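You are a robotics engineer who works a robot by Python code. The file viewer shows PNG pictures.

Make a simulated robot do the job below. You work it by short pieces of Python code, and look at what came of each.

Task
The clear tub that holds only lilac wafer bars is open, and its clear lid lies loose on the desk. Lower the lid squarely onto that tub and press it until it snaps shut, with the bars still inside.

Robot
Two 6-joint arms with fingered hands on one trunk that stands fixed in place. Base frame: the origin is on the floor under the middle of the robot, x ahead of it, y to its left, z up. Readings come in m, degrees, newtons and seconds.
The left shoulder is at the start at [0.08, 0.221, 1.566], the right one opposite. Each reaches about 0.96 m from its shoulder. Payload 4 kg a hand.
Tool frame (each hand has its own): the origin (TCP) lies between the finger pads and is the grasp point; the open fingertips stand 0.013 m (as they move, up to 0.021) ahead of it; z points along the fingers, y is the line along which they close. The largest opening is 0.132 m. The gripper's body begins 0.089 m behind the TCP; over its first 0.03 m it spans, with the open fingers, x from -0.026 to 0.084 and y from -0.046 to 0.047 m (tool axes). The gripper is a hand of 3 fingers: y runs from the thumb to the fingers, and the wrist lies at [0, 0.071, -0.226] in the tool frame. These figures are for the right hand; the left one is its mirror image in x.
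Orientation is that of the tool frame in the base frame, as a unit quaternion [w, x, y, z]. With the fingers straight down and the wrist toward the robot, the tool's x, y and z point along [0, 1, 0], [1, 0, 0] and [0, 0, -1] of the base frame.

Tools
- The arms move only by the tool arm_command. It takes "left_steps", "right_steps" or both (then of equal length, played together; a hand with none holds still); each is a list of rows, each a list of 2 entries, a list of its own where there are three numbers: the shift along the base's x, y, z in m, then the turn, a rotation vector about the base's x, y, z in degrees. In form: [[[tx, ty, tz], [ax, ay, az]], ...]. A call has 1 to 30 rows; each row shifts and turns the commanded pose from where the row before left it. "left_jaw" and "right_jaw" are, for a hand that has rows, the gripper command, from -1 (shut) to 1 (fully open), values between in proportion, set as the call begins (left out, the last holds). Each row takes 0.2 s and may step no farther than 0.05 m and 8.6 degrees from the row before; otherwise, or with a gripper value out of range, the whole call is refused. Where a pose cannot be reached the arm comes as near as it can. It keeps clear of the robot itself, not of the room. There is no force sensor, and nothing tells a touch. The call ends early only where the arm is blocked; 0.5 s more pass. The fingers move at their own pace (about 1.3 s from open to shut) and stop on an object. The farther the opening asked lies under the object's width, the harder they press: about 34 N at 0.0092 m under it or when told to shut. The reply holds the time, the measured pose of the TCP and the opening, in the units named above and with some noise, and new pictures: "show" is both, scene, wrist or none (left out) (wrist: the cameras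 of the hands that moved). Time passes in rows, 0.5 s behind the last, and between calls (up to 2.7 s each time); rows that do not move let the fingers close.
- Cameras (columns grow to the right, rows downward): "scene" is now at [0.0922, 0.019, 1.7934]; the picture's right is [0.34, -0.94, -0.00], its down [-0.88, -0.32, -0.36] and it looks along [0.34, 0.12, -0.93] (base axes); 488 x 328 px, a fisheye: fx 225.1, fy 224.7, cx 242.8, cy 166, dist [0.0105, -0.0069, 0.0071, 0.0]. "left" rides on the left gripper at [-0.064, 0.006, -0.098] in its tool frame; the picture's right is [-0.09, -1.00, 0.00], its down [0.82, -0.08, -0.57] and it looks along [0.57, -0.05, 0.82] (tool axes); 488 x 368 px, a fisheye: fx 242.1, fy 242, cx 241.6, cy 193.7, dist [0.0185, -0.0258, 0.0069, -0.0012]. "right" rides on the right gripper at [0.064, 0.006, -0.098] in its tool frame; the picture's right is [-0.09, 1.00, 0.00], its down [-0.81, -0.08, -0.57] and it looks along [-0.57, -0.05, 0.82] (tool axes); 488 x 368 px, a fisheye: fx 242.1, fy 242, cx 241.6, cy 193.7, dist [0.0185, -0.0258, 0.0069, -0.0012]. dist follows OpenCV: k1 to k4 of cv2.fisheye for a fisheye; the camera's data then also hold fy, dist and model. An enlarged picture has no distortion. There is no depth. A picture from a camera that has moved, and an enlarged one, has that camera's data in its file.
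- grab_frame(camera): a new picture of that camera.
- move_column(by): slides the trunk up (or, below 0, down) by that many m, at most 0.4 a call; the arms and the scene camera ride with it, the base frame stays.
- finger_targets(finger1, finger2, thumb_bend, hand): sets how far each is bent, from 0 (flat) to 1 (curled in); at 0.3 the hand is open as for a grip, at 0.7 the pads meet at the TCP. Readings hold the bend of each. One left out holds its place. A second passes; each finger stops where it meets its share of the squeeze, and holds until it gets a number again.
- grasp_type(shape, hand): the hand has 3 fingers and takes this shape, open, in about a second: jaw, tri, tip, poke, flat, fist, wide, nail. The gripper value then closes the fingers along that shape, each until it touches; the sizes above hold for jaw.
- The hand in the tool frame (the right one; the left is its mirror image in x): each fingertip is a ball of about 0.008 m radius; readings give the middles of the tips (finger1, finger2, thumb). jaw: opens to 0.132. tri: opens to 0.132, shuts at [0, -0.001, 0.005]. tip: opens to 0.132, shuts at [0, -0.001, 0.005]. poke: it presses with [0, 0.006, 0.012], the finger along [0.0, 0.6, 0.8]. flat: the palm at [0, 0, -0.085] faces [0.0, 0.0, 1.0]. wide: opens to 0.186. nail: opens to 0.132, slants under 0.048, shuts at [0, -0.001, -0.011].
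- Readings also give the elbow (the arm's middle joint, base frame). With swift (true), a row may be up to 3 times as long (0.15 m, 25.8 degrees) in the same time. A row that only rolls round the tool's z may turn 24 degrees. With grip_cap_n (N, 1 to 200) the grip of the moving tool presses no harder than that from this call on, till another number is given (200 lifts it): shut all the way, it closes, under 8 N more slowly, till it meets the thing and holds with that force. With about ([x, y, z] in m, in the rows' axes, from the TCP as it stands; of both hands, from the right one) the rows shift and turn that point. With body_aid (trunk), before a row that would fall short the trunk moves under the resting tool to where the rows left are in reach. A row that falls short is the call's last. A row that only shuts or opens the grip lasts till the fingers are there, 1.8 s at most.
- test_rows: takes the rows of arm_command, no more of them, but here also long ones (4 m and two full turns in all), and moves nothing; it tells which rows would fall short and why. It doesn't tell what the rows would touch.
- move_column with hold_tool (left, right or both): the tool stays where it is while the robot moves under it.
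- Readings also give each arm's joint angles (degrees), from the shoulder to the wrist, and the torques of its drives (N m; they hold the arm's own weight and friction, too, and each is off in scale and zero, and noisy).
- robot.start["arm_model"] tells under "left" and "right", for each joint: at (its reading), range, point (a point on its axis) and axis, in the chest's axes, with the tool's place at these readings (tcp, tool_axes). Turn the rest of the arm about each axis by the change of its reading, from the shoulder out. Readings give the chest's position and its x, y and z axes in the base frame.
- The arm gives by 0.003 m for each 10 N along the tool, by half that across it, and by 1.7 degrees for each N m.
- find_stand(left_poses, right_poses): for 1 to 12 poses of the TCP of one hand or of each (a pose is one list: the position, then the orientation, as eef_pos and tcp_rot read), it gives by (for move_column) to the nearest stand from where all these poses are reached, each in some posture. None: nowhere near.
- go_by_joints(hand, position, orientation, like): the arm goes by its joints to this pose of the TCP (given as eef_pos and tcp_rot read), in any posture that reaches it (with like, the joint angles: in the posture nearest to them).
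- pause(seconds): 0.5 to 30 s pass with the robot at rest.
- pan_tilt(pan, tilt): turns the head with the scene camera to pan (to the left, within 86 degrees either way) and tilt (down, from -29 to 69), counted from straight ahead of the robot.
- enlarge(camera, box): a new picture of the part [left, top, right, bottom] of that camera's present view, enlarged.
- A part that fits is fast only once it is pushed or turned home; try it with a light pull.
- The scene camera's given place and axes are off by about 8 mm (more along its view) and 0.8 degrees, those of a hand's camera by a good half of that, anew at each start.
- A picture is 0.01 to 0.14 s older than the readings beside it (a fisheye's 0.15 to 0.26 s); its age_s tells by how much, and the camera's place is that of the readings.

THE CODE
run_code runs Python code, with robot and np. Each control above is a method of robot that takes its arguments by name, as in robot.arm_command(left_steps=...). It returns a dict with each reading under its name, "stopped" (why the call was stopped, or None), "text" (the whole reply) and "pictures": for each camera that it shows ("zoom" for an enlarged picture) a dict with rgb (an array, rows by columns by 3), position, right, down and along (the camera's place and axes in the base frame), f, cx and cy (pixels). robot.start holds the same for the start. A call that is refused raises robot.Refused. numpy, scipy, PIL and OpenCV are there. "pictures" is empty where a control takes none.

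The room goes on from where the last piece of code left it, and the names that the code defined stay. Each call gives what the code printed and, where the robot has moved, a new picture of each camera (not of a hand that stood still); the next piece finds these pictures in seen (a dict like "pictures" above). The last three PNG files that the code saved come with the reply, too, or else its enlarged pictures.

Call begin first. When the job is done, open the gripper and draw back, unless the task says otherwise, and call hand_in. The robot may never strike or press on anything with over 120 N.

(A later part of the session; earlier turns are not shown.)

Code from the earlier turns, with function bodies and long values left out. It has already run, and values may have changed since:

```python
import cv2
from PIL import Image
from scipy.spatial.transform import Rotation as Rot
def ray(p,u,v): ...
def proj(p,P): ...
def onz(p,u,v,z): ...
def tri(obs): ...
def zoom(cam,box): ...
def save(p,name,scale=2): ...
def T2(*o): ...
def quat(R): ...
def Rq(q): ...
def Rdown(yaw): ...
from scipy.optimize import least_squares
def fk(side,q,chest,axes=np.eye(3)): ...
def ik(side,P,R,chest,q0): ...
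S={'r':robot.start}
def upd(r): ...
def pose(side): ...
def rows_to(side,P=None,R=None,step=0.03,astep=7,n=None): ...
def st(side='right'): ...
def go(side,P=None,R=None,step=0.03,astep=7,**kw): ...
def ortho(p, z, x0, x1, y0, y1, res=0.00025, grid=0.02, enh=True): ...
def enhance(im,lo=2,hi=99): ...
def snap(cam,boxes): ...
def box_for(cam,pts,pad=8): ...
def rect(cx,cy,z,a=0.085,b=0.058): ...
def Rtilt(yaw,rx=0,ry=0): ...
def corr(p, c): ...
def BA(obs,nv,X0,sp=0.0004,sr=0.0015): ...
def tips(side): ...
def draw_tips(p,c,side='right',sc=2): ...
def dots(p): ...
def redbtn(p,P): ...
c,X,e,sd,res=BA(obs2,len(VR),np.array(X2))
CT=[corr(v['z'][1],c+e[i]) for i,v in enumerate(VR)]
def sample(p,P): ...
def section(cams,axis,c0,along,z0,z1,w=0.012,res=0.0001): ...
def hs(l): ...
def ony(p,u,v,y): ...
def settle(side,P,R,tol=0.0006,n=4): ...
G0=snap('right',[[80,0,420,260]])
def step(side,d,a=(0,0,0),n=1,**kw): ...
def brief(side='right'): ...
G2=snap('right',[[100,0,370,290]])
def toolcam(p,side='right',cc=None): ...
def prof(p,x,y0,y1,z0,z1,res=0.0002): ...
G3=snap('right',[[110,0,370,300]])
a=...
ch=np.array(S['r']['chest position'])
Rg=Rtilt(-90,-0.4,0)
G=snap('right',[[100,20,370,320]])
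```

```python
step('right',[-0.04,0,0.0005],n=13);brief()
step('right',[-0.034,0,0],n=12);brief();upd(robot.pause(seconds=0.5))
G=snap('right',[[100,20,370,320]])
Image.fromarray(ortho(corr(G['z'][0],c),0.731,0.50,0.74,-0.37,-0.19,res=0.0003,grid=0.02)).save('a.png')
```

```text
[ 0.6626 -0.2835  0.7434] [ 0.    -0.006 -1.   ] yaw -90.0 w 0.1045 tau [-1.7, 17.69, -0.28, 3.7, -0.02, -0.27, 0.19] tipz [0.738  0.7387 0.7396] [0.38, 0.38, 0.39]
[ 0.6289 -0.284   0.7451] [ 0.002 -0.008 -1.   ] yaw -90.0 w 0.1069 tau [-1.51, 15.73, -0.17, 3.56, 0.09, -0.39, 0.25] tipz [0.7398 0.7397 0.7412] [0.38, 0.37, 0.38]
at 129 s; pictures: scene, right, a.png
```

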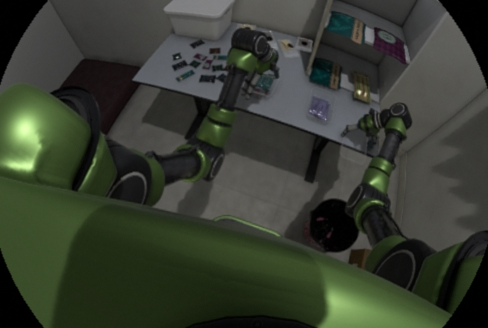

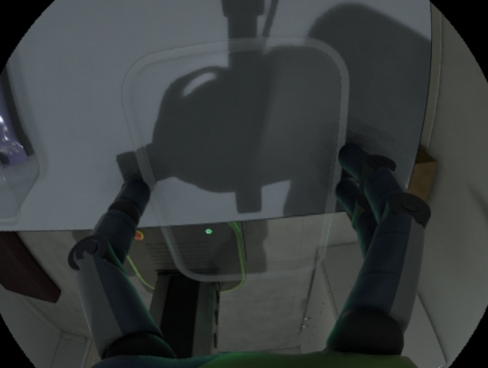

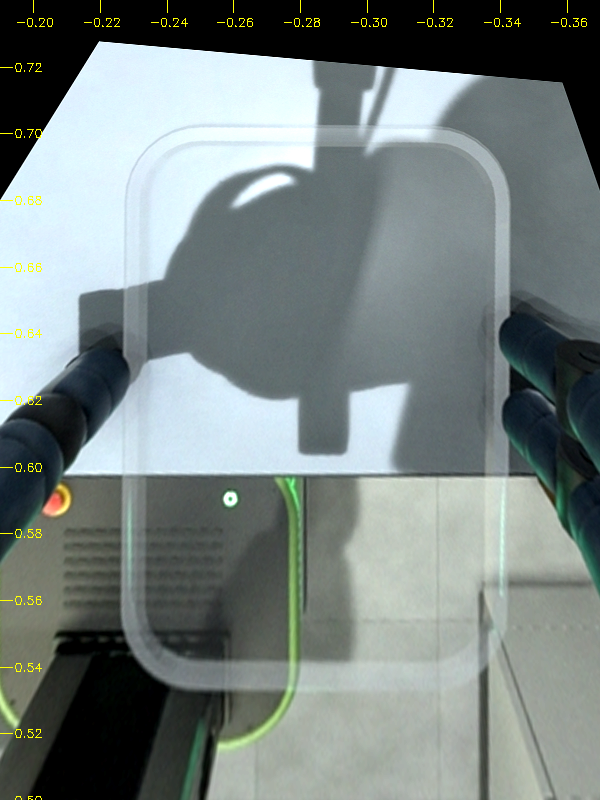

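```python
step('right',[0,0,0.008],n=3);brief()
step('right',[0,0,0],right_jaw=1);step('right',[0,0,0.012],n=2);brief()
r=upd(robot.move_column(by=0.04,hold_tool='both'));st()
go('right',[0.574,-0.285,0.76],Rg,step=0.015);settle('right',[0.574,-0.285,0.756],Rg,tol=0.001,n=2);upd(robot.pause(seconds=0.5));brief()
G=snap('right',[[100,0,370,260]])
im=ortho(corr(G['z'][0],c),0.731,0.50,0.74,-0.37,-0.19,res=0.0003,grid=0.02)
for T in tips('right'): cv2.circle(im,(int((-0.19-T[1])/.0003),int((0.74-T[0])/.0003)),int(.008/.0003),(255,0,0),1)
Image.fromarray(im).save('a.png')
```

```text
[ 0.6293 -0.2848  0.7478] [-0.002 -0.006 -1.   ] yaw -90.1 w 0.1084 tau [-1.53, 20.46, -0.3, 5.02, 0.41, 0.14, -0.01] tipz [0.7419 0.7423 0.744 ] [0.38, 0.38, 0.37]
[ 0.6315 -0.284   0.7608] [-0.002 -0.006 -1.   ] yaw -90.1 w 0.1318 tau [-1.88, 20.75, -0.28, 5.06, 0.47, -0.02, 0.06] tipz [0.7562 0.7552 0.7564] [0.3, 0.3, 0.28]
right t 133.5 pos [ 0.6303 -0.2846  0.7588] yaw -90.11 z [-0.004 -0.006 -1.   ] w 0.1318 q [13.6, 29.8, 0.0, 67.6, 39.8, -104.4, 84.4] tau [-1.91, 20.09, -0.26, 5.64, 0.44, 0.05, 0.05] chest [0.0039, -0.0, 1.2863]
right t 134.8 pos [ 0.5733 -0.2859  0.7593] yaw -90.23 z [-0.002 -0.006 -1.   ] w 0.1318 q [15.2, 20.4, 0.0, 82.6, 40.8, -109.6, 86.8] tau [-1.38, 17.61, -0.31, 4.96, 0.41, -0.05, 0.08] chest [0.0035, -0.0, 1.2861]
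err [ 0.2 -0.1 -3.7] [-0.06 -0.11  0.23]
err [ 1.6 -0.2 -1.6] [-0.06 -0.11  0.23]
[ 0.5738 -0.286   0.7568] [ 0.002 -0.004 -1.   ] yaw -89.5 w 0.1318 tau [-1.64, 17.37, -0.18, 5.42, 0.44, 0.05, 0.03] tipz [0.7521 0.751  0.7526] [0.3, 0.3, 0.28]
at 140 s; pictures: scene, right, a.png
```

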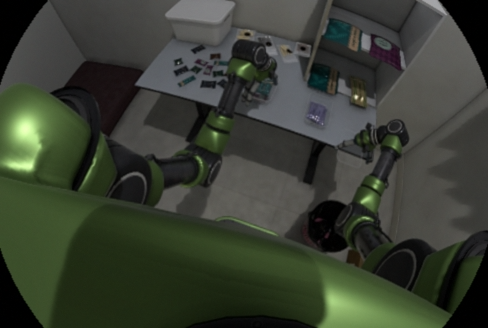

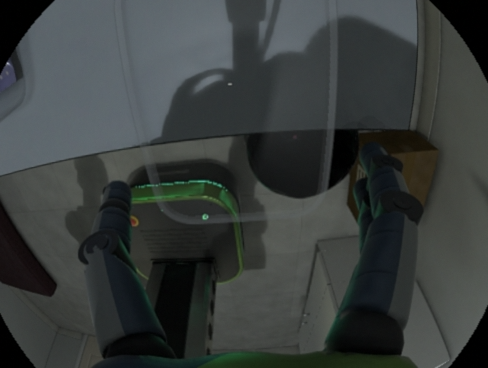

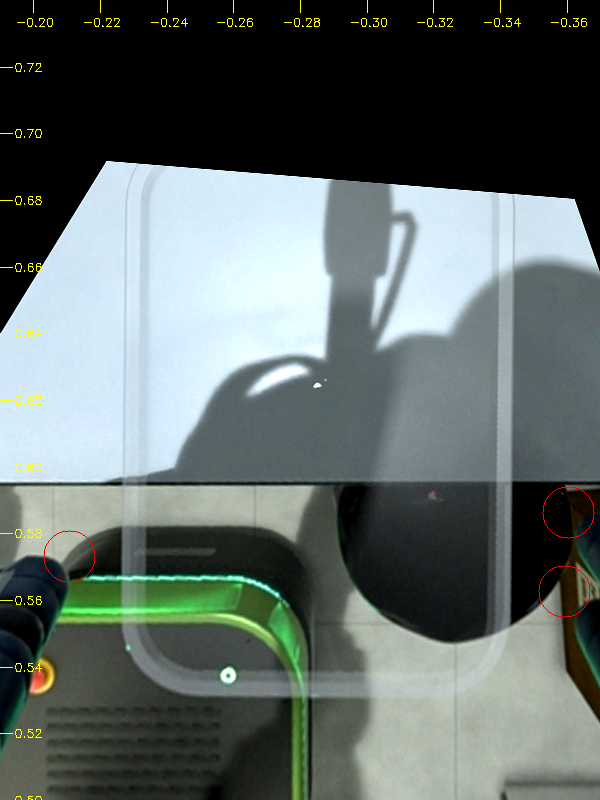

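```python
step('right',[-0.002,0.0005,0],[0,0,-0.3]);brief()
step('right',[0,0,-0.014],n=5);brief()
step('right',[0,0,-0.009],n=4);brief()
settle('right',[0.572,-0.2853,0.733],Rtilt(-90,-0.3,0),tol=0.001,n=2);upd(robot.pause(seconds=0.5));brief()
G4=snap('right',[[90,100,400,300]])
save(enhance(G4['z'][0]['rgb']),'a.png')
```

```text
[ 0.5733 -0.2845  0.756 ] [ 0.002 -0.004 -1.   ] yaw -89.5 w 0.1318 tau [-1.69, 16.88, -0.29, 5.52, 0.47, -0.04, 0.05] tipz [0.7513 0.7502 0.7518] [0.3, 0.3, 0.28]
[ 0.5739 -0.2845  0.7427] [ 0.004 -0.008 -1.   ] yaw -90.0 w 0.1318 tau [-1.88, 16.72, -0.27, 5.19, 0.41, 0.09, 0.0] tipz [0.7383 0.7371 0.7382] [0.3, 0.3, 0.28]
[ 0.5732 -0.284   0.7335] [ 0.002 -0.008 -1.   ] yaw -90.0 w 0.1318 tau [-1.86, 16.69, -0.39, 5.07, 0.36, 0.09, 0.0] tipz [0.7291 0.728  0.729 ] [0.3, 0.3, 0.28]
err [-1.1 -1.4 -0.4] [ 0.16  0.15 -0.  ]
err [-0.7  0.9  0. ] [ 0.16  0.23 -0.  ]
[ 0.5722 -0.2859  0.7334] [ 0.002 -0.008 -1.   ] yaw -90.0 w 0.1318 tau [-1.68, 17.12, -0.33, 5.51, 0.44, 0.01, 0.05] tipz [0.729  0.7279 0.7289] [0.3, 0.3, 0.28]
at 147 s; pictures: scene, right, a.png
```

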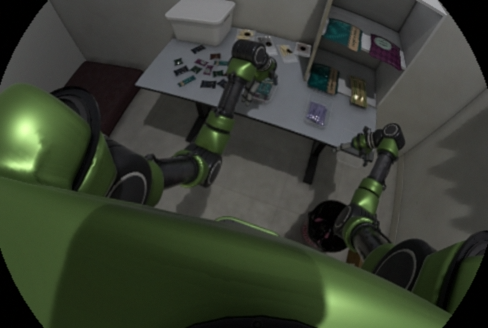

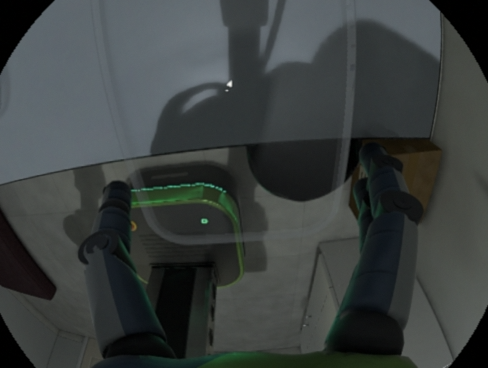

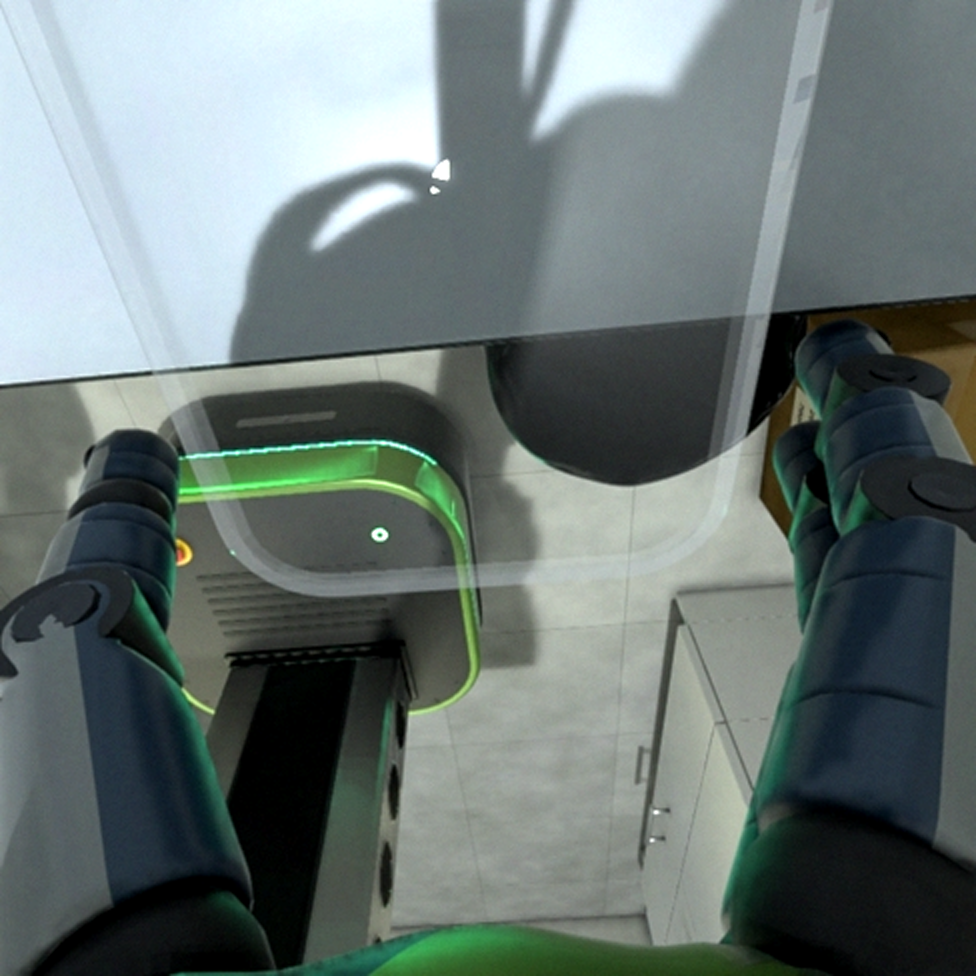

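```python
step('right',[0,0,0],right_jaw=0.55,grip_cap_n=12);upd(robot.pause(seconds=1.0));brief();print(S['r']['right_fingertips'])
G5=snap('right',[[60,0,400,280]]);T5=toolcam(G5['z'][0])
w=S['r']['right_gripper_width']
if w>0.110:
    step('right',[0,0,0.008],n=5);brief();upd(robot.pause(seconds=1.0));brief()
G6=snap('right',[[60,0,400,280]]);T6=toolcam(G6['z'][0])
Image.fromarray(np.hstack([enhance(G5['z'][0]['rgb']),enhance(G6['z'][0]['rgb'])])).save('a.png')
```

```text
[ 0.5723 -0.2859  0.7334] [ 0.002 -0.008 -1.   ] yaw -90.0 w 0.1164 tau [-1.77, 17.08, -0.27, 5.29, 0.44, 0.03, 0.02] tipz [0.728  0.7282 0.7278] [0.36, 0.36, 0.35]
[[0.0123, 0.0635, 0.0059], [-0.0119, 0.0641, 0.0057], [0.0, -0.0653, 0.0051]]
[ 0.5721 -0.2865  0.7414] [ 0.004 -0.008 -1.   ] yaw -90.0 w 0.1164 tau [-1.81, 17.29, -0.21, 5.65, 0.49, -0.04, 0.07] tipz [0.7361 0.7362 0.7358] [0.36, 0.36, 0.35]
[ 0.5721 -0.2866  0.7415] [ 0.002 -0.008 -1.   ] yaw -90.0 w 0.1164 tau [-1.7, 17.29, -0.14, 5.48, 0.44, 0.0, 0.03] tipz [0.7361 0.7363 0.7359] [0.36, 0.36, 0.35]
at 152 s; pictures: scene, right, a.png
```

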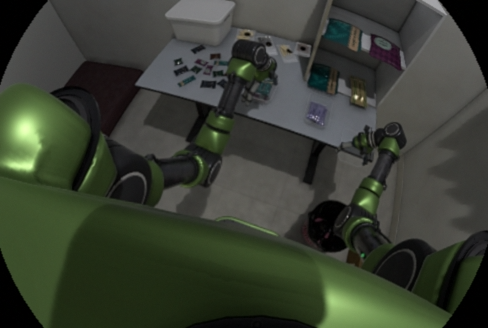

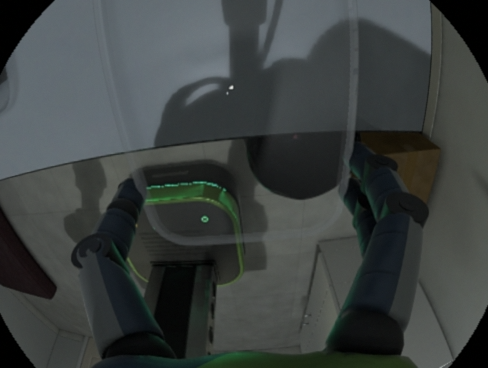

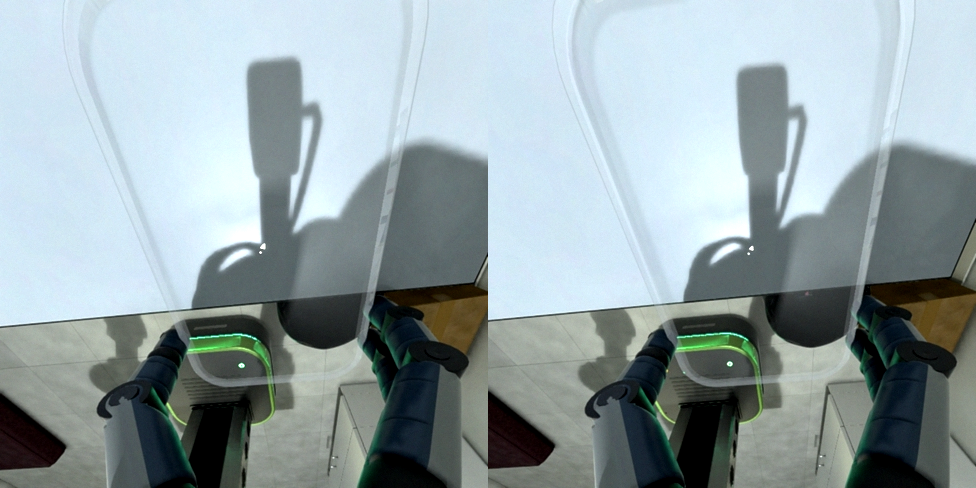

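```python
step('right',[0,0,0.018],n=4);brief()
step('right',[0.10,0,0.04],n=12);brief()
go('right',[0.6745,-0.1012,0.80],Rtilt(-90,-0.4,0),step=0.012);upd(robot.pause(seconds=0.6));brief()
G7=snap('right',[[60,0,400,280],[60,0,420,120]]);T7=toolcam(G7['z'][0])
Image.fromarray(np.hstack([enhance(G6['z'][0]['rgb']),enhance(G7['z'][0]['rgb'])])).save('a.png');save(enhance(G7['z'][1]['rgb']),'b.png')
```

```text
[ 0.5713 -0.2862  0.7593] [ 0.002 -0.008 -1.   ] yaw -90.0 w 0.1031 tau [-1.24, 17.61, -0.31, 5.32, 0.49, -0.06, 0.0] tipz [0.7549 0.7536 0.7547] [0.39, 0.39, 0.39]
[ 0.6707 -0.2854  0.8001] [-0.002 -0.006 -1.   ] yaw -90.0 w 0.1031 tau [-1.85, 22.55, -0.25, 5.03, 0.47, 0.08, 0.02] tipz [0.7955 0.7944 0.7956] [0.39, 0.39, 0.39]
right t 159.4 pos [ 0.6734 -0.0997  0.7998] yaw -90.0 z [-0.002 -0.008 -1.   ] w 0.1031 q [-5.0, 35.8, 0.0, 64.5, 39.5, -94.6, 100.3] tau [-1.95, 21.91, -0.23, 5.45, 0.55, 0.23, 0.07] chest [0.0042, 0.0006, 1.286]
[ 0.6732 -0.0997  0.7997] [-0.002 -0.006 -1.   ] yaw -90.0 w 0.1031 tau [-1.58, 21.67, -0.31, 5.47, 0.45, 0.14, 0.04] tipz [0.7951 0.794  0.7952] [0.39, 0.39, 0.39]
at 160 s; pictures: scene, right, a.png, b.png
```

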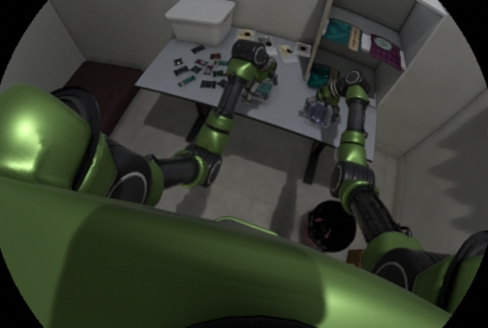

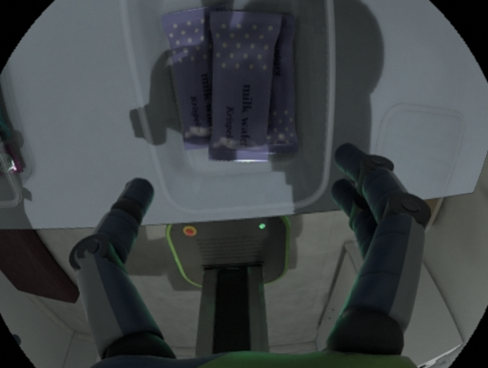

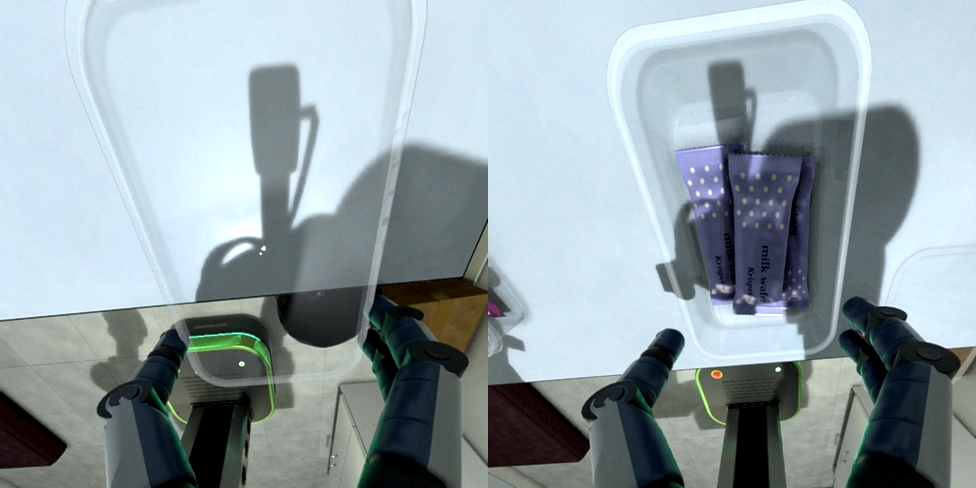

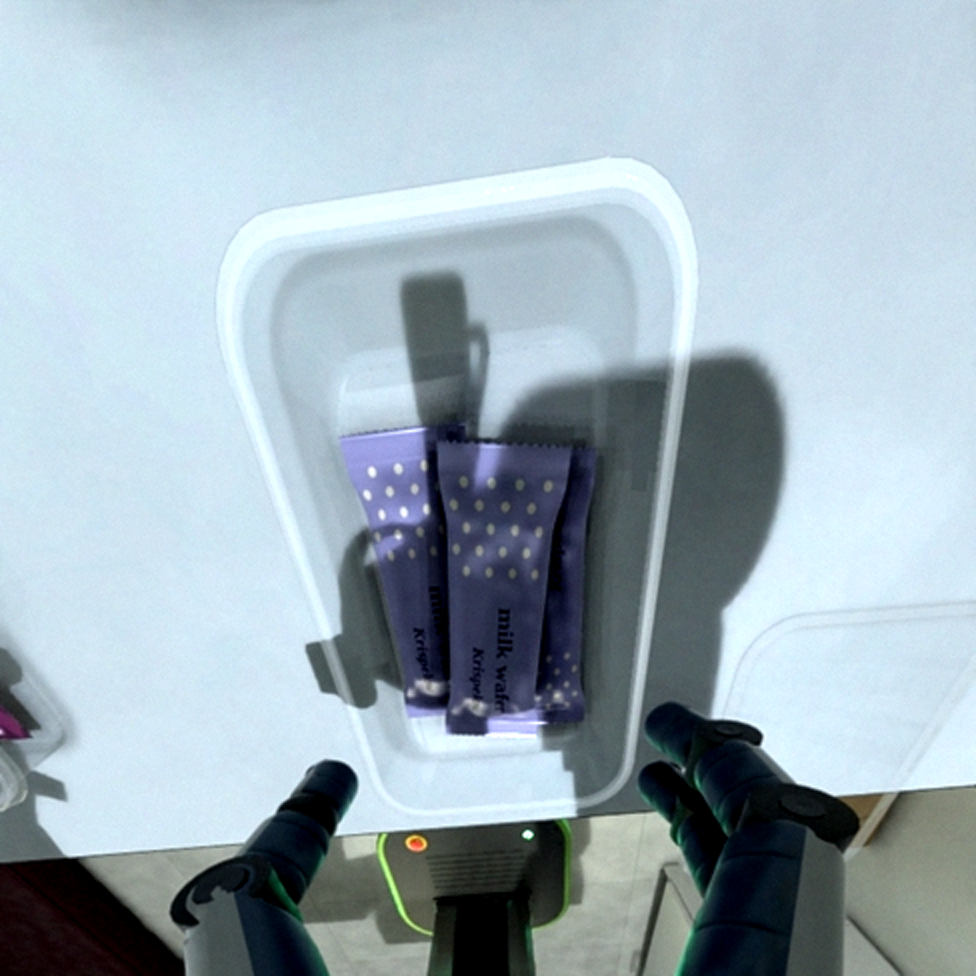

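```python
go('right',[0.63,-0.285,0.79],Rtilt(-90,-0.4,0),step=0.025,right_jaw=1);upd(robot.pause(seconds=0.6));brief()
G8=snap('right',[[110,0,370,280]])
Image.fromarray(ortho(corr(G8['z'][0],c),0.731,0.50,0.74,-0.37,-0.19,res=0.0003,grid=0.02)).save('a.png')
# lid in the tool frame at the grasp and after the first lift
Image.fromarray(np.hstack([enhance(cv2.resize(G5['z'][0]['rgb'][270:420,130:430],None,fx=3,fy=3,interpolation=cv2.INTER_CUBIC)).transpose(1,0,2),enhance(cv2.resize(G6['z'][0]['rgb'][270:420,130:430],None,fx=3,fy=3,interpolation=cv2.INTER_CUBIC)).transpose(1,0,2)]).transpose(1,0,2)).save('b.png')
```

```text
right t 162.1 pos [ 0.6311 -0.2874  0.7871] yaw -90.0 z [ 0.    -0.006 -1.   ] w 0.132 q [13.9, 30.4, 0.0, 71.7, 40.7, -107.9, 87.0] tau [-1.47, 20.42, -0.3, 5.17, 0.34, -0.04, 0.0] chest [0.0039, -0.0007, 1.286]
[ 0.6313 -0.2873  0.7872] [ 0.    -0.008 -1.   ] yaw -90.0 w 0.132 tau [-1.72, 20.56, -0.23, 5.41, 0.41, 0.09, 0.04] tipz [0.7832 0.7828 0.7829] [0.3, 0.3, 0.27]
at 163 s; pictures: scene, right, a.png, b.png
```

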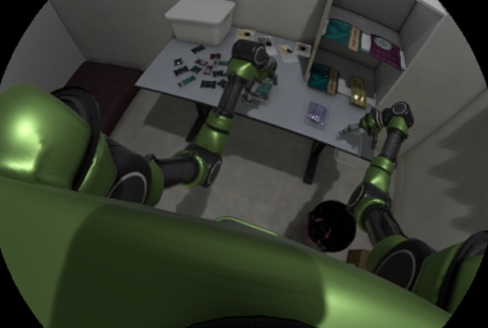

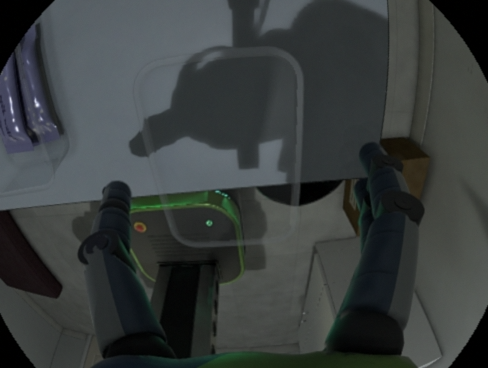

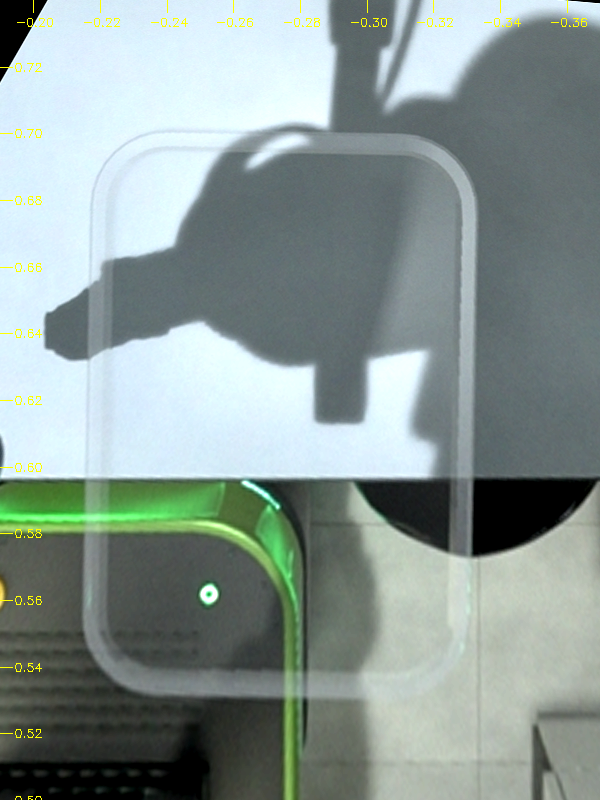

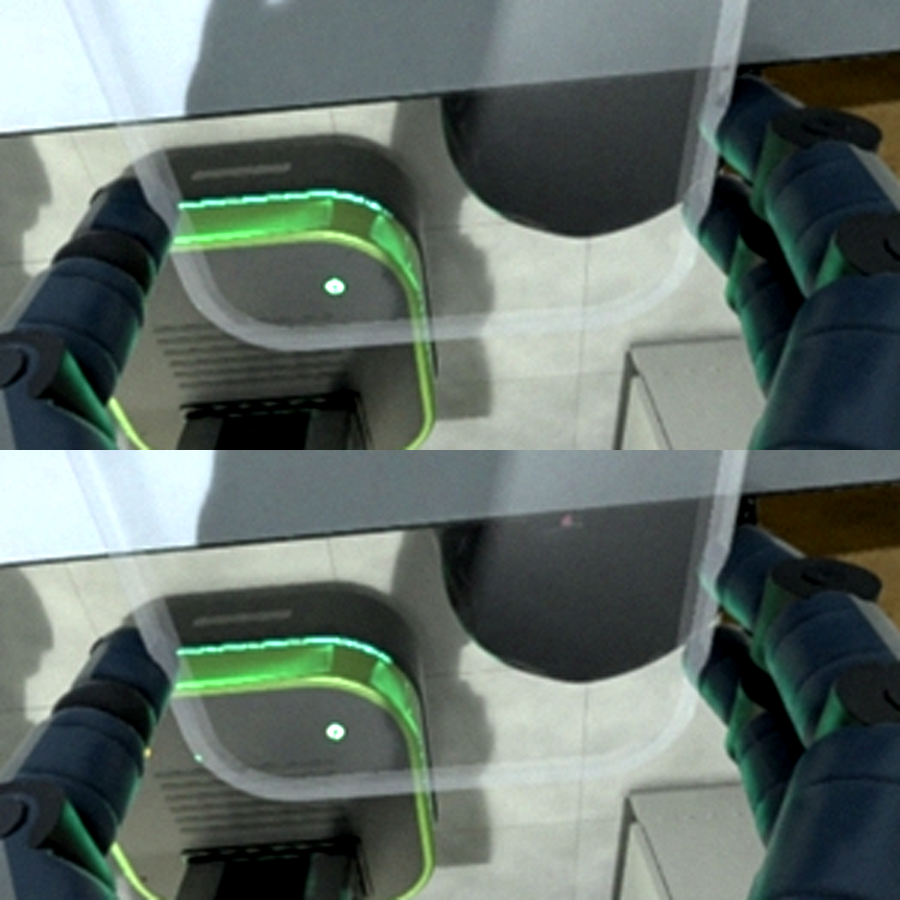

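```python
Rg=Rtilt(-91,-0.3,0)
go('right',[0.572,-0.2736,0.757],Rg,step=0.015);settle('right',[0.572,-0.2736,0.754],Rg,tol=0.0012,n=2)
step('right',[0,0,-0.026],n=9);brief()
settle('right',[0.572,-0.2736,0.7275],Rg,tol=0.0012,n=2);upd(robot.pause(seconds=0.5));brief()
H0=snap('right',[[60,0,400,280]])
step('right',[0,0,0],right_jaw=0.55,grip_cap_n=12);upd(robot.pause(seconds=1.0));brief();print(S['r']['right_fingertips'])
H1=snap('right',[[60,0,400,280],[105,150,185,240],[315,120,395,220]])
Image.fromarray(np.hstack([enhance(H0['z'][0]['rgb']),enhance(H1['z'][0]['rgb'])])).save('a.png')
Image.fromarray(np.hstack([enhance(H1['z'][1]['rgb']),enhance(H1['z'][2]['rgb'])])).save('b.png')
```

```text
right t 164.2 pos [ 0.5704 -0.2734  0.7596] yaw -91.03 z [-0.    -0.008 -1.   ] w 0.132 q [14.0, 19.4, 0.0, 84.0, 40.9, -108.3, 88.6] tau [-1.42, 16.71, -0.34, 5.25, 0.42, 0.13, 0.03] chest [0.0035, -0.0003, 1.286]
err [ 1.5 -0.2 -5.4] [ 0.16 -0.04  0.03]
err [-1.2  0.1 -1.3] [ 0.16 -0.08  0.03]
[ 0.5716 -0.2739  0.7271] [ 0.004  0.006 -1.   ] yaw -91.0 w 0.132 tau [-1.34, 17.3, -0.19, 5.18, 0.41, 0.09, 0.01] tipz [0.7221 0.7216 0.7239] [0.3, 0.3, 0.27]
err [0.3 0.4 0.3] [-0.53  0.23  0.03]
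err [-0.4 -0.5  0.4] [-0.07 -0.12 -0.08]
[ 0.5724 -0.2731  0.7271] [-0.002 -0.004 -1.   ] yaw -90.9 w 0.132 tau [-1.59, 16.98, -0.3, 5.41, 0.44, 0.01, 0.02] tipz [0.7228 0.7224 0.7231] [0.3, 0.3, 0.27]
[ 0.5724 -0.2731  0.7271] [-0.002 -0.004 -1.   ] yaw -90.9 w 0.1177 tau [-1.66, 16.99, -0.25, 5.39, 0.45, 0.03, 0.06] tipz [0.722  0.7216 0.722 ] [0.36, 0.36, 0.34]
[[0.0117, 0.0641, 0.0053], [-0.012, 0.064, 0.0058], [-0.0002, -0.0651, 0.0048]]
at 177 s; pictures: scene, right, a.png, b.png
```

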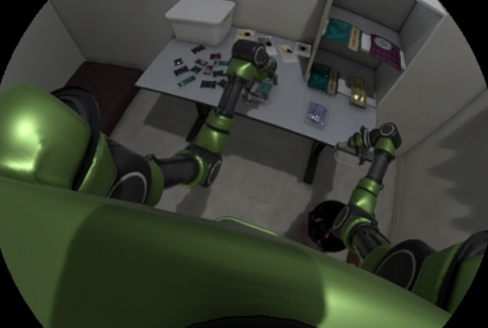

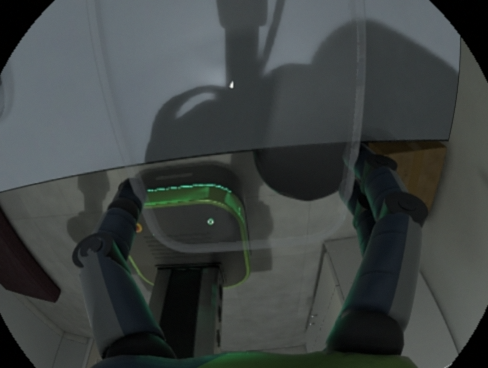

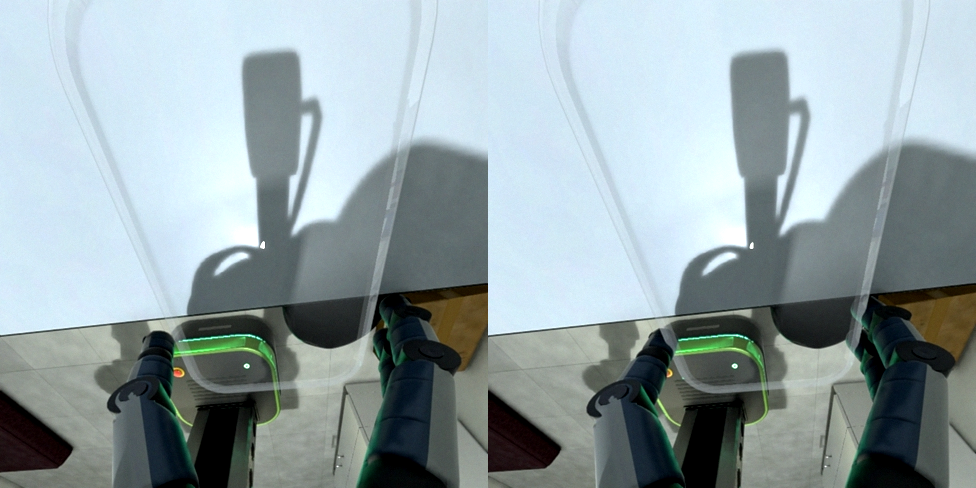

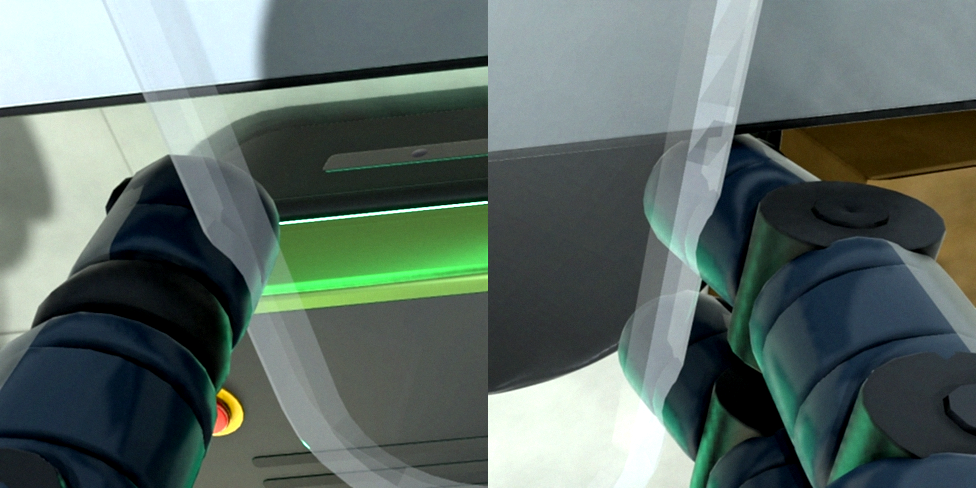

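```python
BX=[[60,0,400,280],[105,150,185,240],[315,120,395,220]]
step('right',[0,0,0.004],n=3);brief();H2=snap('right',BX)
for k in range(3):
    upd(robot.pause(seconds=3.0));brief()
    if S['r']['right_gripper_width']<0.112: break
if S['r']['right_gripper_width']>0.112:
    upd(robot.arm_command(right_steps=[[[0,0,0.004],[0,0,0]],[[0,0,-0.004],[0,0,0]]]*3));brief()
H3=snap('right',BX)
Image.fromarray(np.hstack([enhance(H1['z'][0]['rgb']),enhance(H2['z'][0]['rgb']),enhance(H3['z'][0]['rgb'])])).save('a.png')
Image.fromarray(np.vstack([np.hstack([enhance(h['z'][1]['rgb']) for h in (H1,H2,H3)]),np.hstack([enhance(h['z'][2]['rgb']) for h in (H1,H2,H3)])])).save('b.png')
```

```text
[ 0.5738 -0.2731  0.7306] [-0.002 -0.004 -1.   ] yaw -90.9 w 0.1177 tau [-1.68, 17.62, -0.24, 5.64, 0.49, -0.05, 0.07] tipz [0.7255 0.7251 0.7255] [0.36, 0.36, 0.34]
[ 0.5729 -0.2739  0.7335] [-0.002 -0.004 -1.   ] yaw -90.9 w 0.1176 tau [-1.7, 17.08, -0.3, 5.48, 0.45, 0.05, 0.01] tipz [0.7284 0.7271 0.7284] [0.36, 0.36, 0.34]
[ 0.5729 -0.2739  0.7335] [-0.002 -0.004 -1.   ] yaw -90.9 w 0.1176 tau [-1.75, 17.02, -0.17, 5.37, 0.44, 0.02, 0.04] tipz [0.7284 0.7283 0.7284] [0.36, 0.36, 0.34]
[ 0.5729 -0.2739  0.7335] [-0.002 -0.004 -1.   ] yaw -90.9 w 0.1165 tau [-1.59, 17.06, -0.24, 5.36, 0.45, 0.02, 0.02] tipz [0.7284 0.7283 0.7284] [0.36, 0.36, 0.34]
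[ 0.5719 -0.2734  0.7334] [-0.002 -0.004 -1.   ] yaw -90.9 w 0.1165 tau [-1.79, 17.21, -0.29, 5.06, 0.36, 0.13, -0.01] tipz [0.7283 0.7282 0.7283] [0.36, 0.36, 0.34]
at 188 s; pictures: scene, right, a.png, b.png
```

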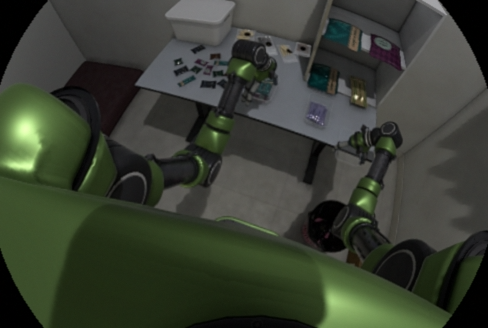

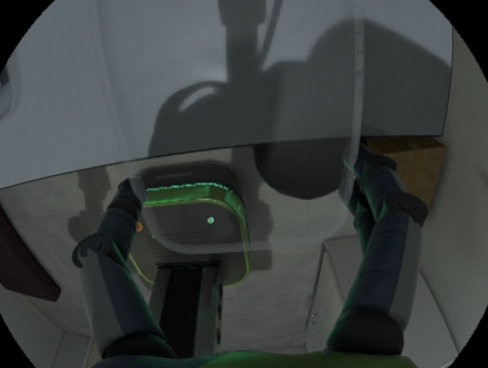

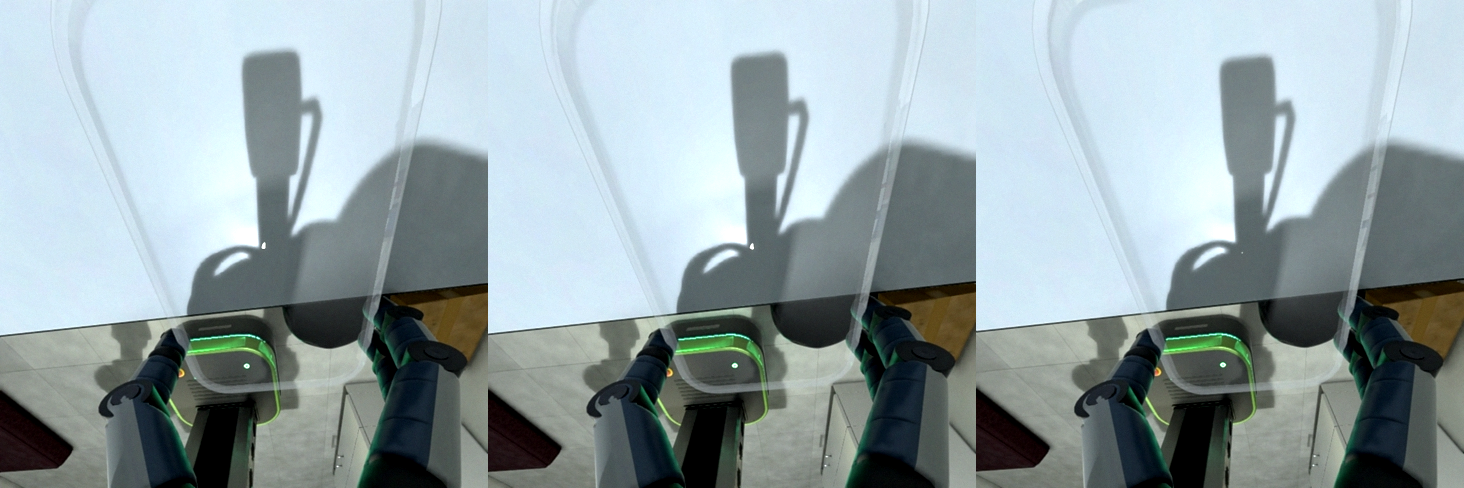

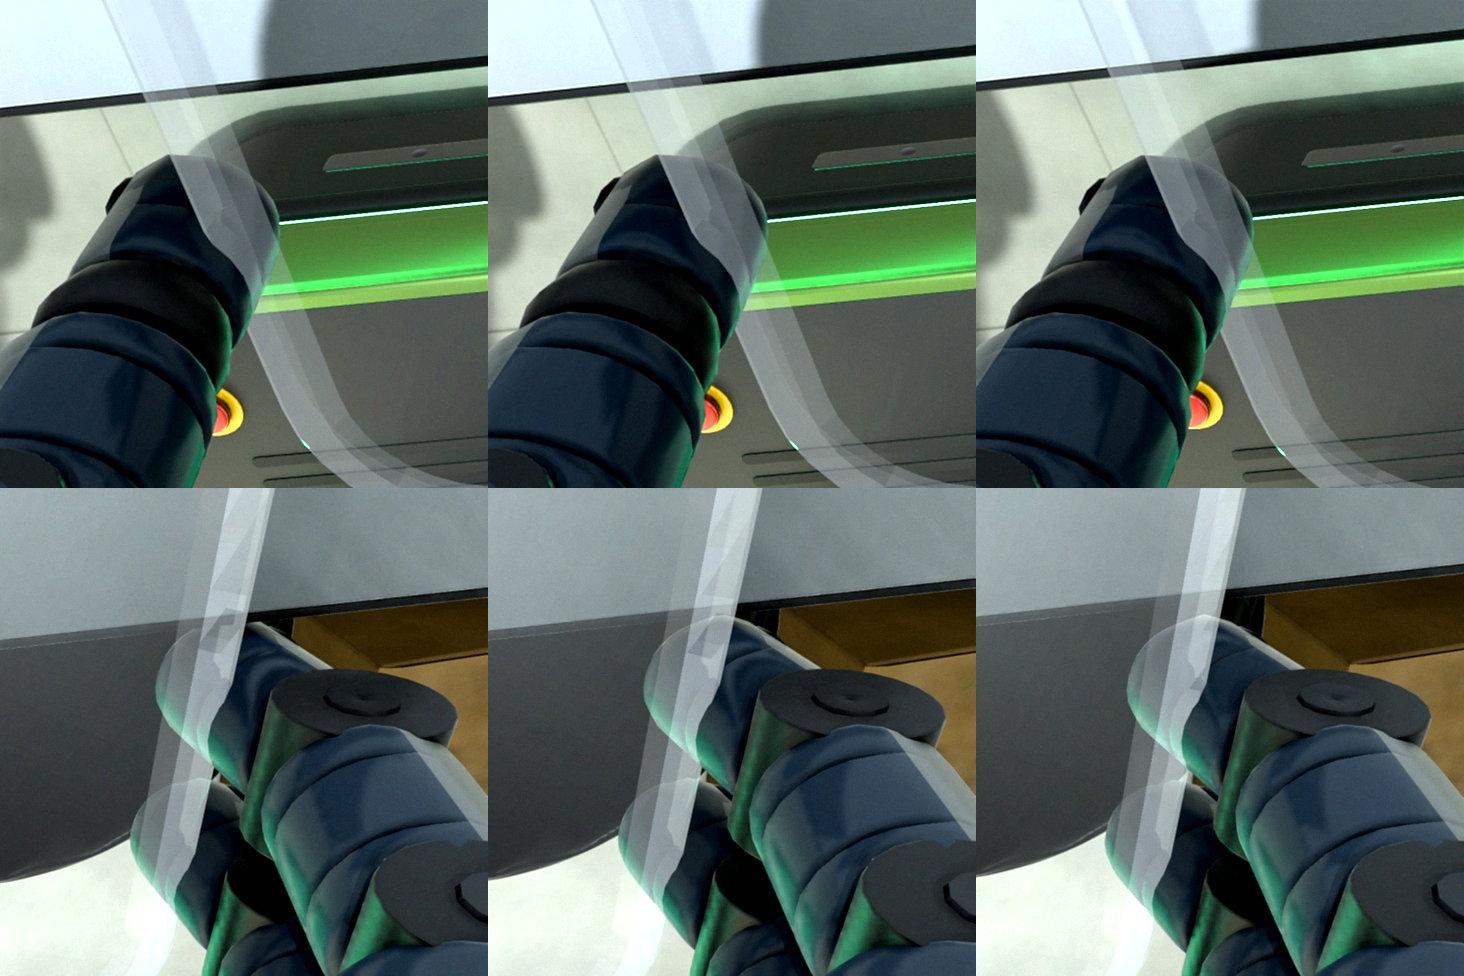

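```python
def held(): return S['r']['right_gripper_width']>0.112
step('right',[0,0,0.018],[0,-2,0],n=6);brief()
if held():
    step('right',[0.10,0,0.004],[0,0,0.9],n=10);brief()
H4=snap('right',BX[:1])
if held():
    step('right',[0,0.02,0.045],n=7);brief()
if held():
    p,R=pose('right');step('right',np.array([0.6755,-0.1012,0.797])-p,n=13);brief()
upd(robot.pause(seconds=0.5))
H5=snap('right',[[60,0,420,120],[60,0,400,280]]);brief()
Image.fromarray(np.hstack([enhance(H3['z'][0]['rgb']),enhance(H4['z'][0]['rgb']),enhance(H5['z'][1]['rgb'])])).save('a.png')
save(enhance(H5['z'][0]['rgb']),'b.png')
```

```text
[ 0.5725 -0.273   0.7501] [ 0.032 -0.002 -0.999] yaw -90.9 w 0.1165 tau [-1.62, 16.8, -0.21, 5.61, 0.53, -0.01, 0.06] tipz [0.7453 0.7443 0.7452] [0.36, 0.36, 0.34]
[ 0.6729 -0.2722  0.7547] [ 0.032 -0.002 -0.999] yaw -90.0 w 0.1165 tau [-1.59, 22.28, -0.35, 5.33, 0.49, 0.12, -0.02] tipz [0.7499 0.7489 0.7498] [0.36, 0.36, 0.34]
[ 0.6722 -0.254   0.7991] [ 0.036 -0.004 -0.999] yaw -90.0 w 0.1165 tau [-2.02, 22.24, -0.22, 5.57, 0.52, 0.04, 0.07] tipz [0.7945 0.7934 0.794 ] [0.36, 0.36, 0.34]
[ 0.6751 -0.0996  0.7949] [ 0.036 -0.006 -0.999] yaw -90.0 w 0.1158 tau [-2.03, 21.87, -0.19, 5.45, 0.49, 0.27, 0.06] tipz [0.7898 0.7894 0.7897] [0.36, 0.36, 0.35]
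[ 0.675  -0.0995  0.7949] [ 0.036 -0.004 -0.999] yaw -90.0 w 0.1156 tau [-1.54, 21.29, -0.24, 5.66, 0.49, 0.17, 0.01] tipz [0.7905 0.7892 0.7898] [0.36, 0.36, 0.35]
at 197 s; pictures: scene, right, a.png, b.png
```

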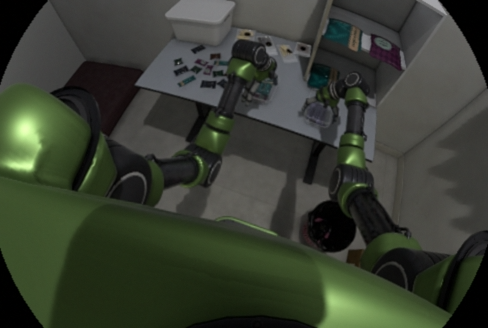

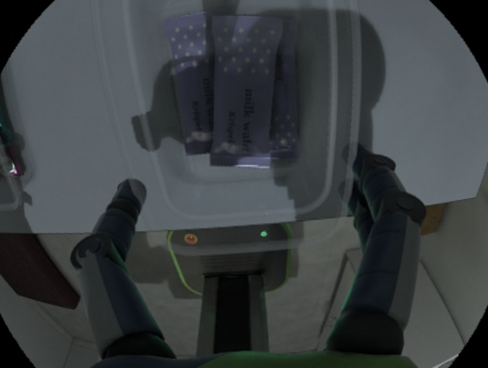

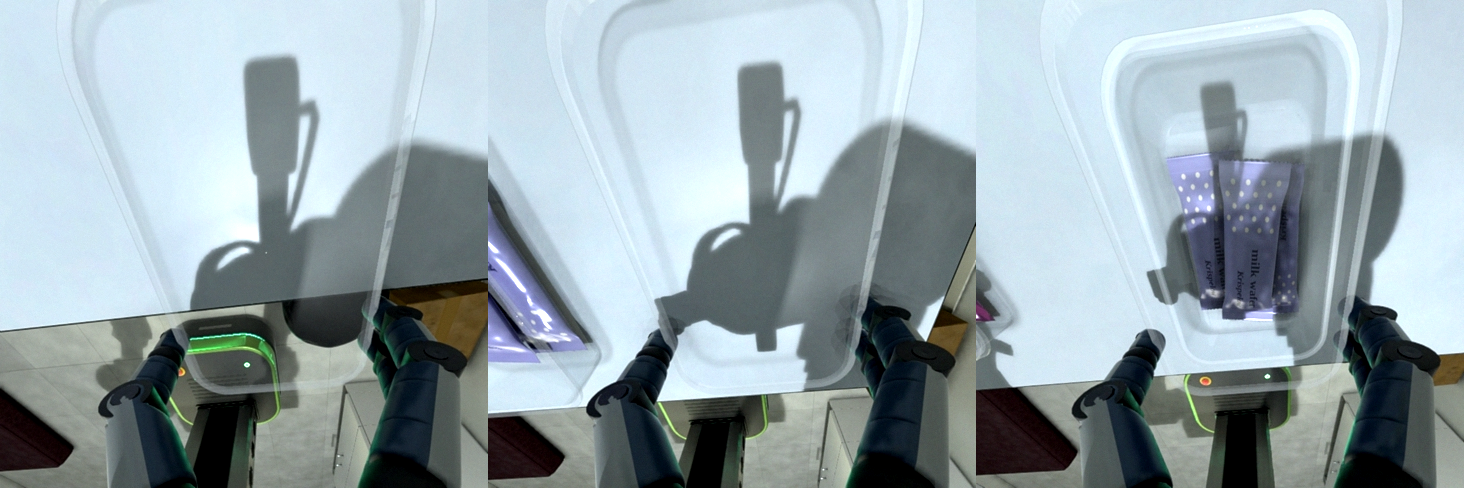

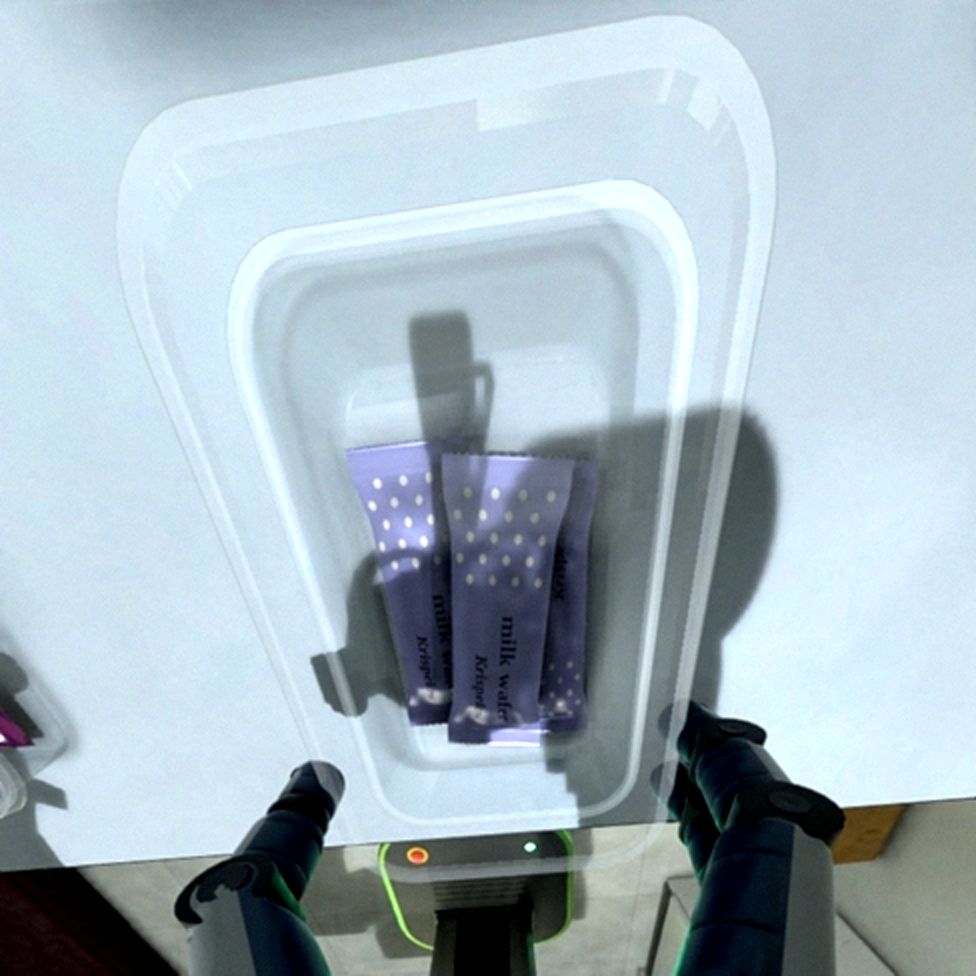

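```python
def rr(a,b,r,n=12,m=14):
    pts=[];nr=[]
    for (sx,sy,t0) in ((1,1,0),(-1,1,90),(-1,-1,180),(1,-1,270)):
        for t in np.radians(np.linspace(t0,t0+90,n)):
            pts.append([sx*(a-r)+r*np.cos(t),sy*(b-r)+r*np.sin(t),0]);nr.append([np.cos(t),np.sin(t),0])
        p0=np.array(pts[-1]);nn=nr[-1];L=2*(a-r) if t0 in (0,180) else 2*(b-r);d=np.array([-nn[1],nn[0],0])
        for s in np.linspace(0,1,m+2)[1:-1]: pts.append(p0+d*L*s);nr.append(nn)
    return np.array(pts),np.array(nr)
def sdf(P,a,b,r):
    q=np.abs(P[:,:2])-[a-r,b-r];return np.linalg.norm(np.maximum(q,0),axis=1)+np.minimum(q.max(1),0)-r
def xf(x): return x[:3],Rot.from_rotvec(np.radians(x[3:6])).as_matrix()
def backp(p,uv,x):
    t,R=xf(x);d=np.array([ray(p,*k) for k in uv])@R;o=R.T@(p['position']-t);return o+d*(-o[2]/d[:,2])[:,None]
def fitrr(p,uv,x0,dims,free):
    def mk(v):
        x=np.r_[x0,dims].astype(float);x[free]=v;return x
    s=least_squares(lambda v:sdf(backp(p,uv,mk(v)),*mk(v)[6:])*1000,np.r_[x0,dims][free],loss='soft_l1',f_scale=0.3,x_scale=np.array([.001]*3+[1]*3+[.001]*3)[free]);return mk(s.x),s.fun
def refine(p,x,w=0.0012,thr=0.004):
    t,R=xf(x);pts,nr=rr(*x[6:]);g=cv2.GaussianBlur(np.log(p['rgb'].astype(np.float32).mean(2)+5),(0,0),0.7);ss=np.linspace(-w,w,25);out=[]
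    for q,n_ in zip(pts,nr):
        tg=np.array([-n_[1],n_[0],0]);P=q+ss[:,None,None]*n_+np.linspace(-.001,.001,5)[None,:,None]*tg
        uv=proj(p,P.reshape(-1,3)@R.T+t).reshape(25,5,2).astype(np.float32)
        if uv.min()<2 or uv.max()>485: continue
        v=cv2.remap(g,uv[...,0],uv[...,1],cv2.INTER_LINEAR).mean(1)
        if v.min()<np.median(g)-1.0: continue
        d=np.abs(np.gradient(v));k=d.argmax()
        if 1<k<23 and d[k]>thr*.25: out.append(uv[k,2])
    return np.array(out)
def overlay(p,xs,sc=2):
    im=cv2.resize(enhance(p['rgb']),None,fx=sc,fy=sc,interpolation=cv2.INTER_CUBIC)
    for x,col in zip(xs,[(255,0,0),(0,160,0),(0,0,255)]):
        t,R=xf(x)
        for u,v in (proj(p,rr(*x[6:])[0]@R.T+t)+.5)*sc-.5: cv2.circle(im,(int(u*16),int(v*16)),20,col,-1,cv2.LINE_AA,4)
    return im
p5=corr(H5['z'][0],c)
uvL=(np.array([(190,101),(400,62),(650,16),(140,135),(117,215),(123,285),(160,385),(215,520),(265,650),(725,38),(775,160),(769,270),(740,410),(722,520),(700,640),(420,882),(600,868)])-.5)/2
xl,f=fitrr(p5,uvL,[0.72,-0.1,0.797,0,0,0],[0.0853,0.0582,0.022],[0,1,2,3,4,5,8]);print(np.round(xl,4),np.round(f,1))
uvT=(np.array([(290,227),(450,203),(610,180),(228,320),(245,255),(670,200),(697,280),(675,460),(655,620),(640,750),(270,480),(330,670),(430,825),(570,817)])-.5)/2
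xt,f=fitrr(p5,uvT,[0.72,-0.1,0.7705,0,0,0],[0.084,0.0567,0.021],[0,1,5,6,7,8]);print(np.round(xt,4),np.round(f,1))
for k in range(2):
    xl,f=fitrr(p5,refine(p5,xl),xl[:6],xl[6:],[0,1,2,3,4,5,8]);print('lid',np.round(xl,4),len(f),f.std().round(2))
    xt,f=fitrr(p5,refine(p5,xt),xt[:6],xt[6:],[0,1,5,6,7,8]);print('tub',np.round(xt,4),len(f),f.std().round(2))
Image.fromarray(overlay(p5,[xl,xt])).save('a.png')
```

```text
[ 0.7187 -0.1007  0.7989  0.1371  0.7745  0.454   0.0853  0.0582  0.0231] [-0.2 -0.   0.1  0.   0.1  0.1 -0.2 -0.2  0.6 -0.1 -0.1  0.3 -0.3  0.1
  0.1 -0.  -0. ]
[ 0.7207 -0.1012  0.7705  0.      0.     -0.1667  0.0832  0.0563  0.0212] [-0.1  0.   0.1 -0.2 -0.1  0.3 -0.  -0.5 -0.1  0.9 -0.1  0.5 -0.7  0.7]
lid [ 0.7189 -0.1004  0.799   0.1247  0.8972  0.4071  0.0853  0.0582  0.0232] 90 0.26
tub [ 0.7209 -0.1016  0.7705  0.      0.      0.1874  0.0828  0.0566  0.0216] 73 0.41
lid [ 0.7188 -0.1003  0.799  -0.0179  0.8568  0.3681  0.0853  0.0582  0.0233] 90 0.28
tub [ 0.7212 -0.1018  0.7705  0.      0.      0.4709  0.0825  0.0565  0.0215] 87 0.35
at 197 s; pictures: a.png
```

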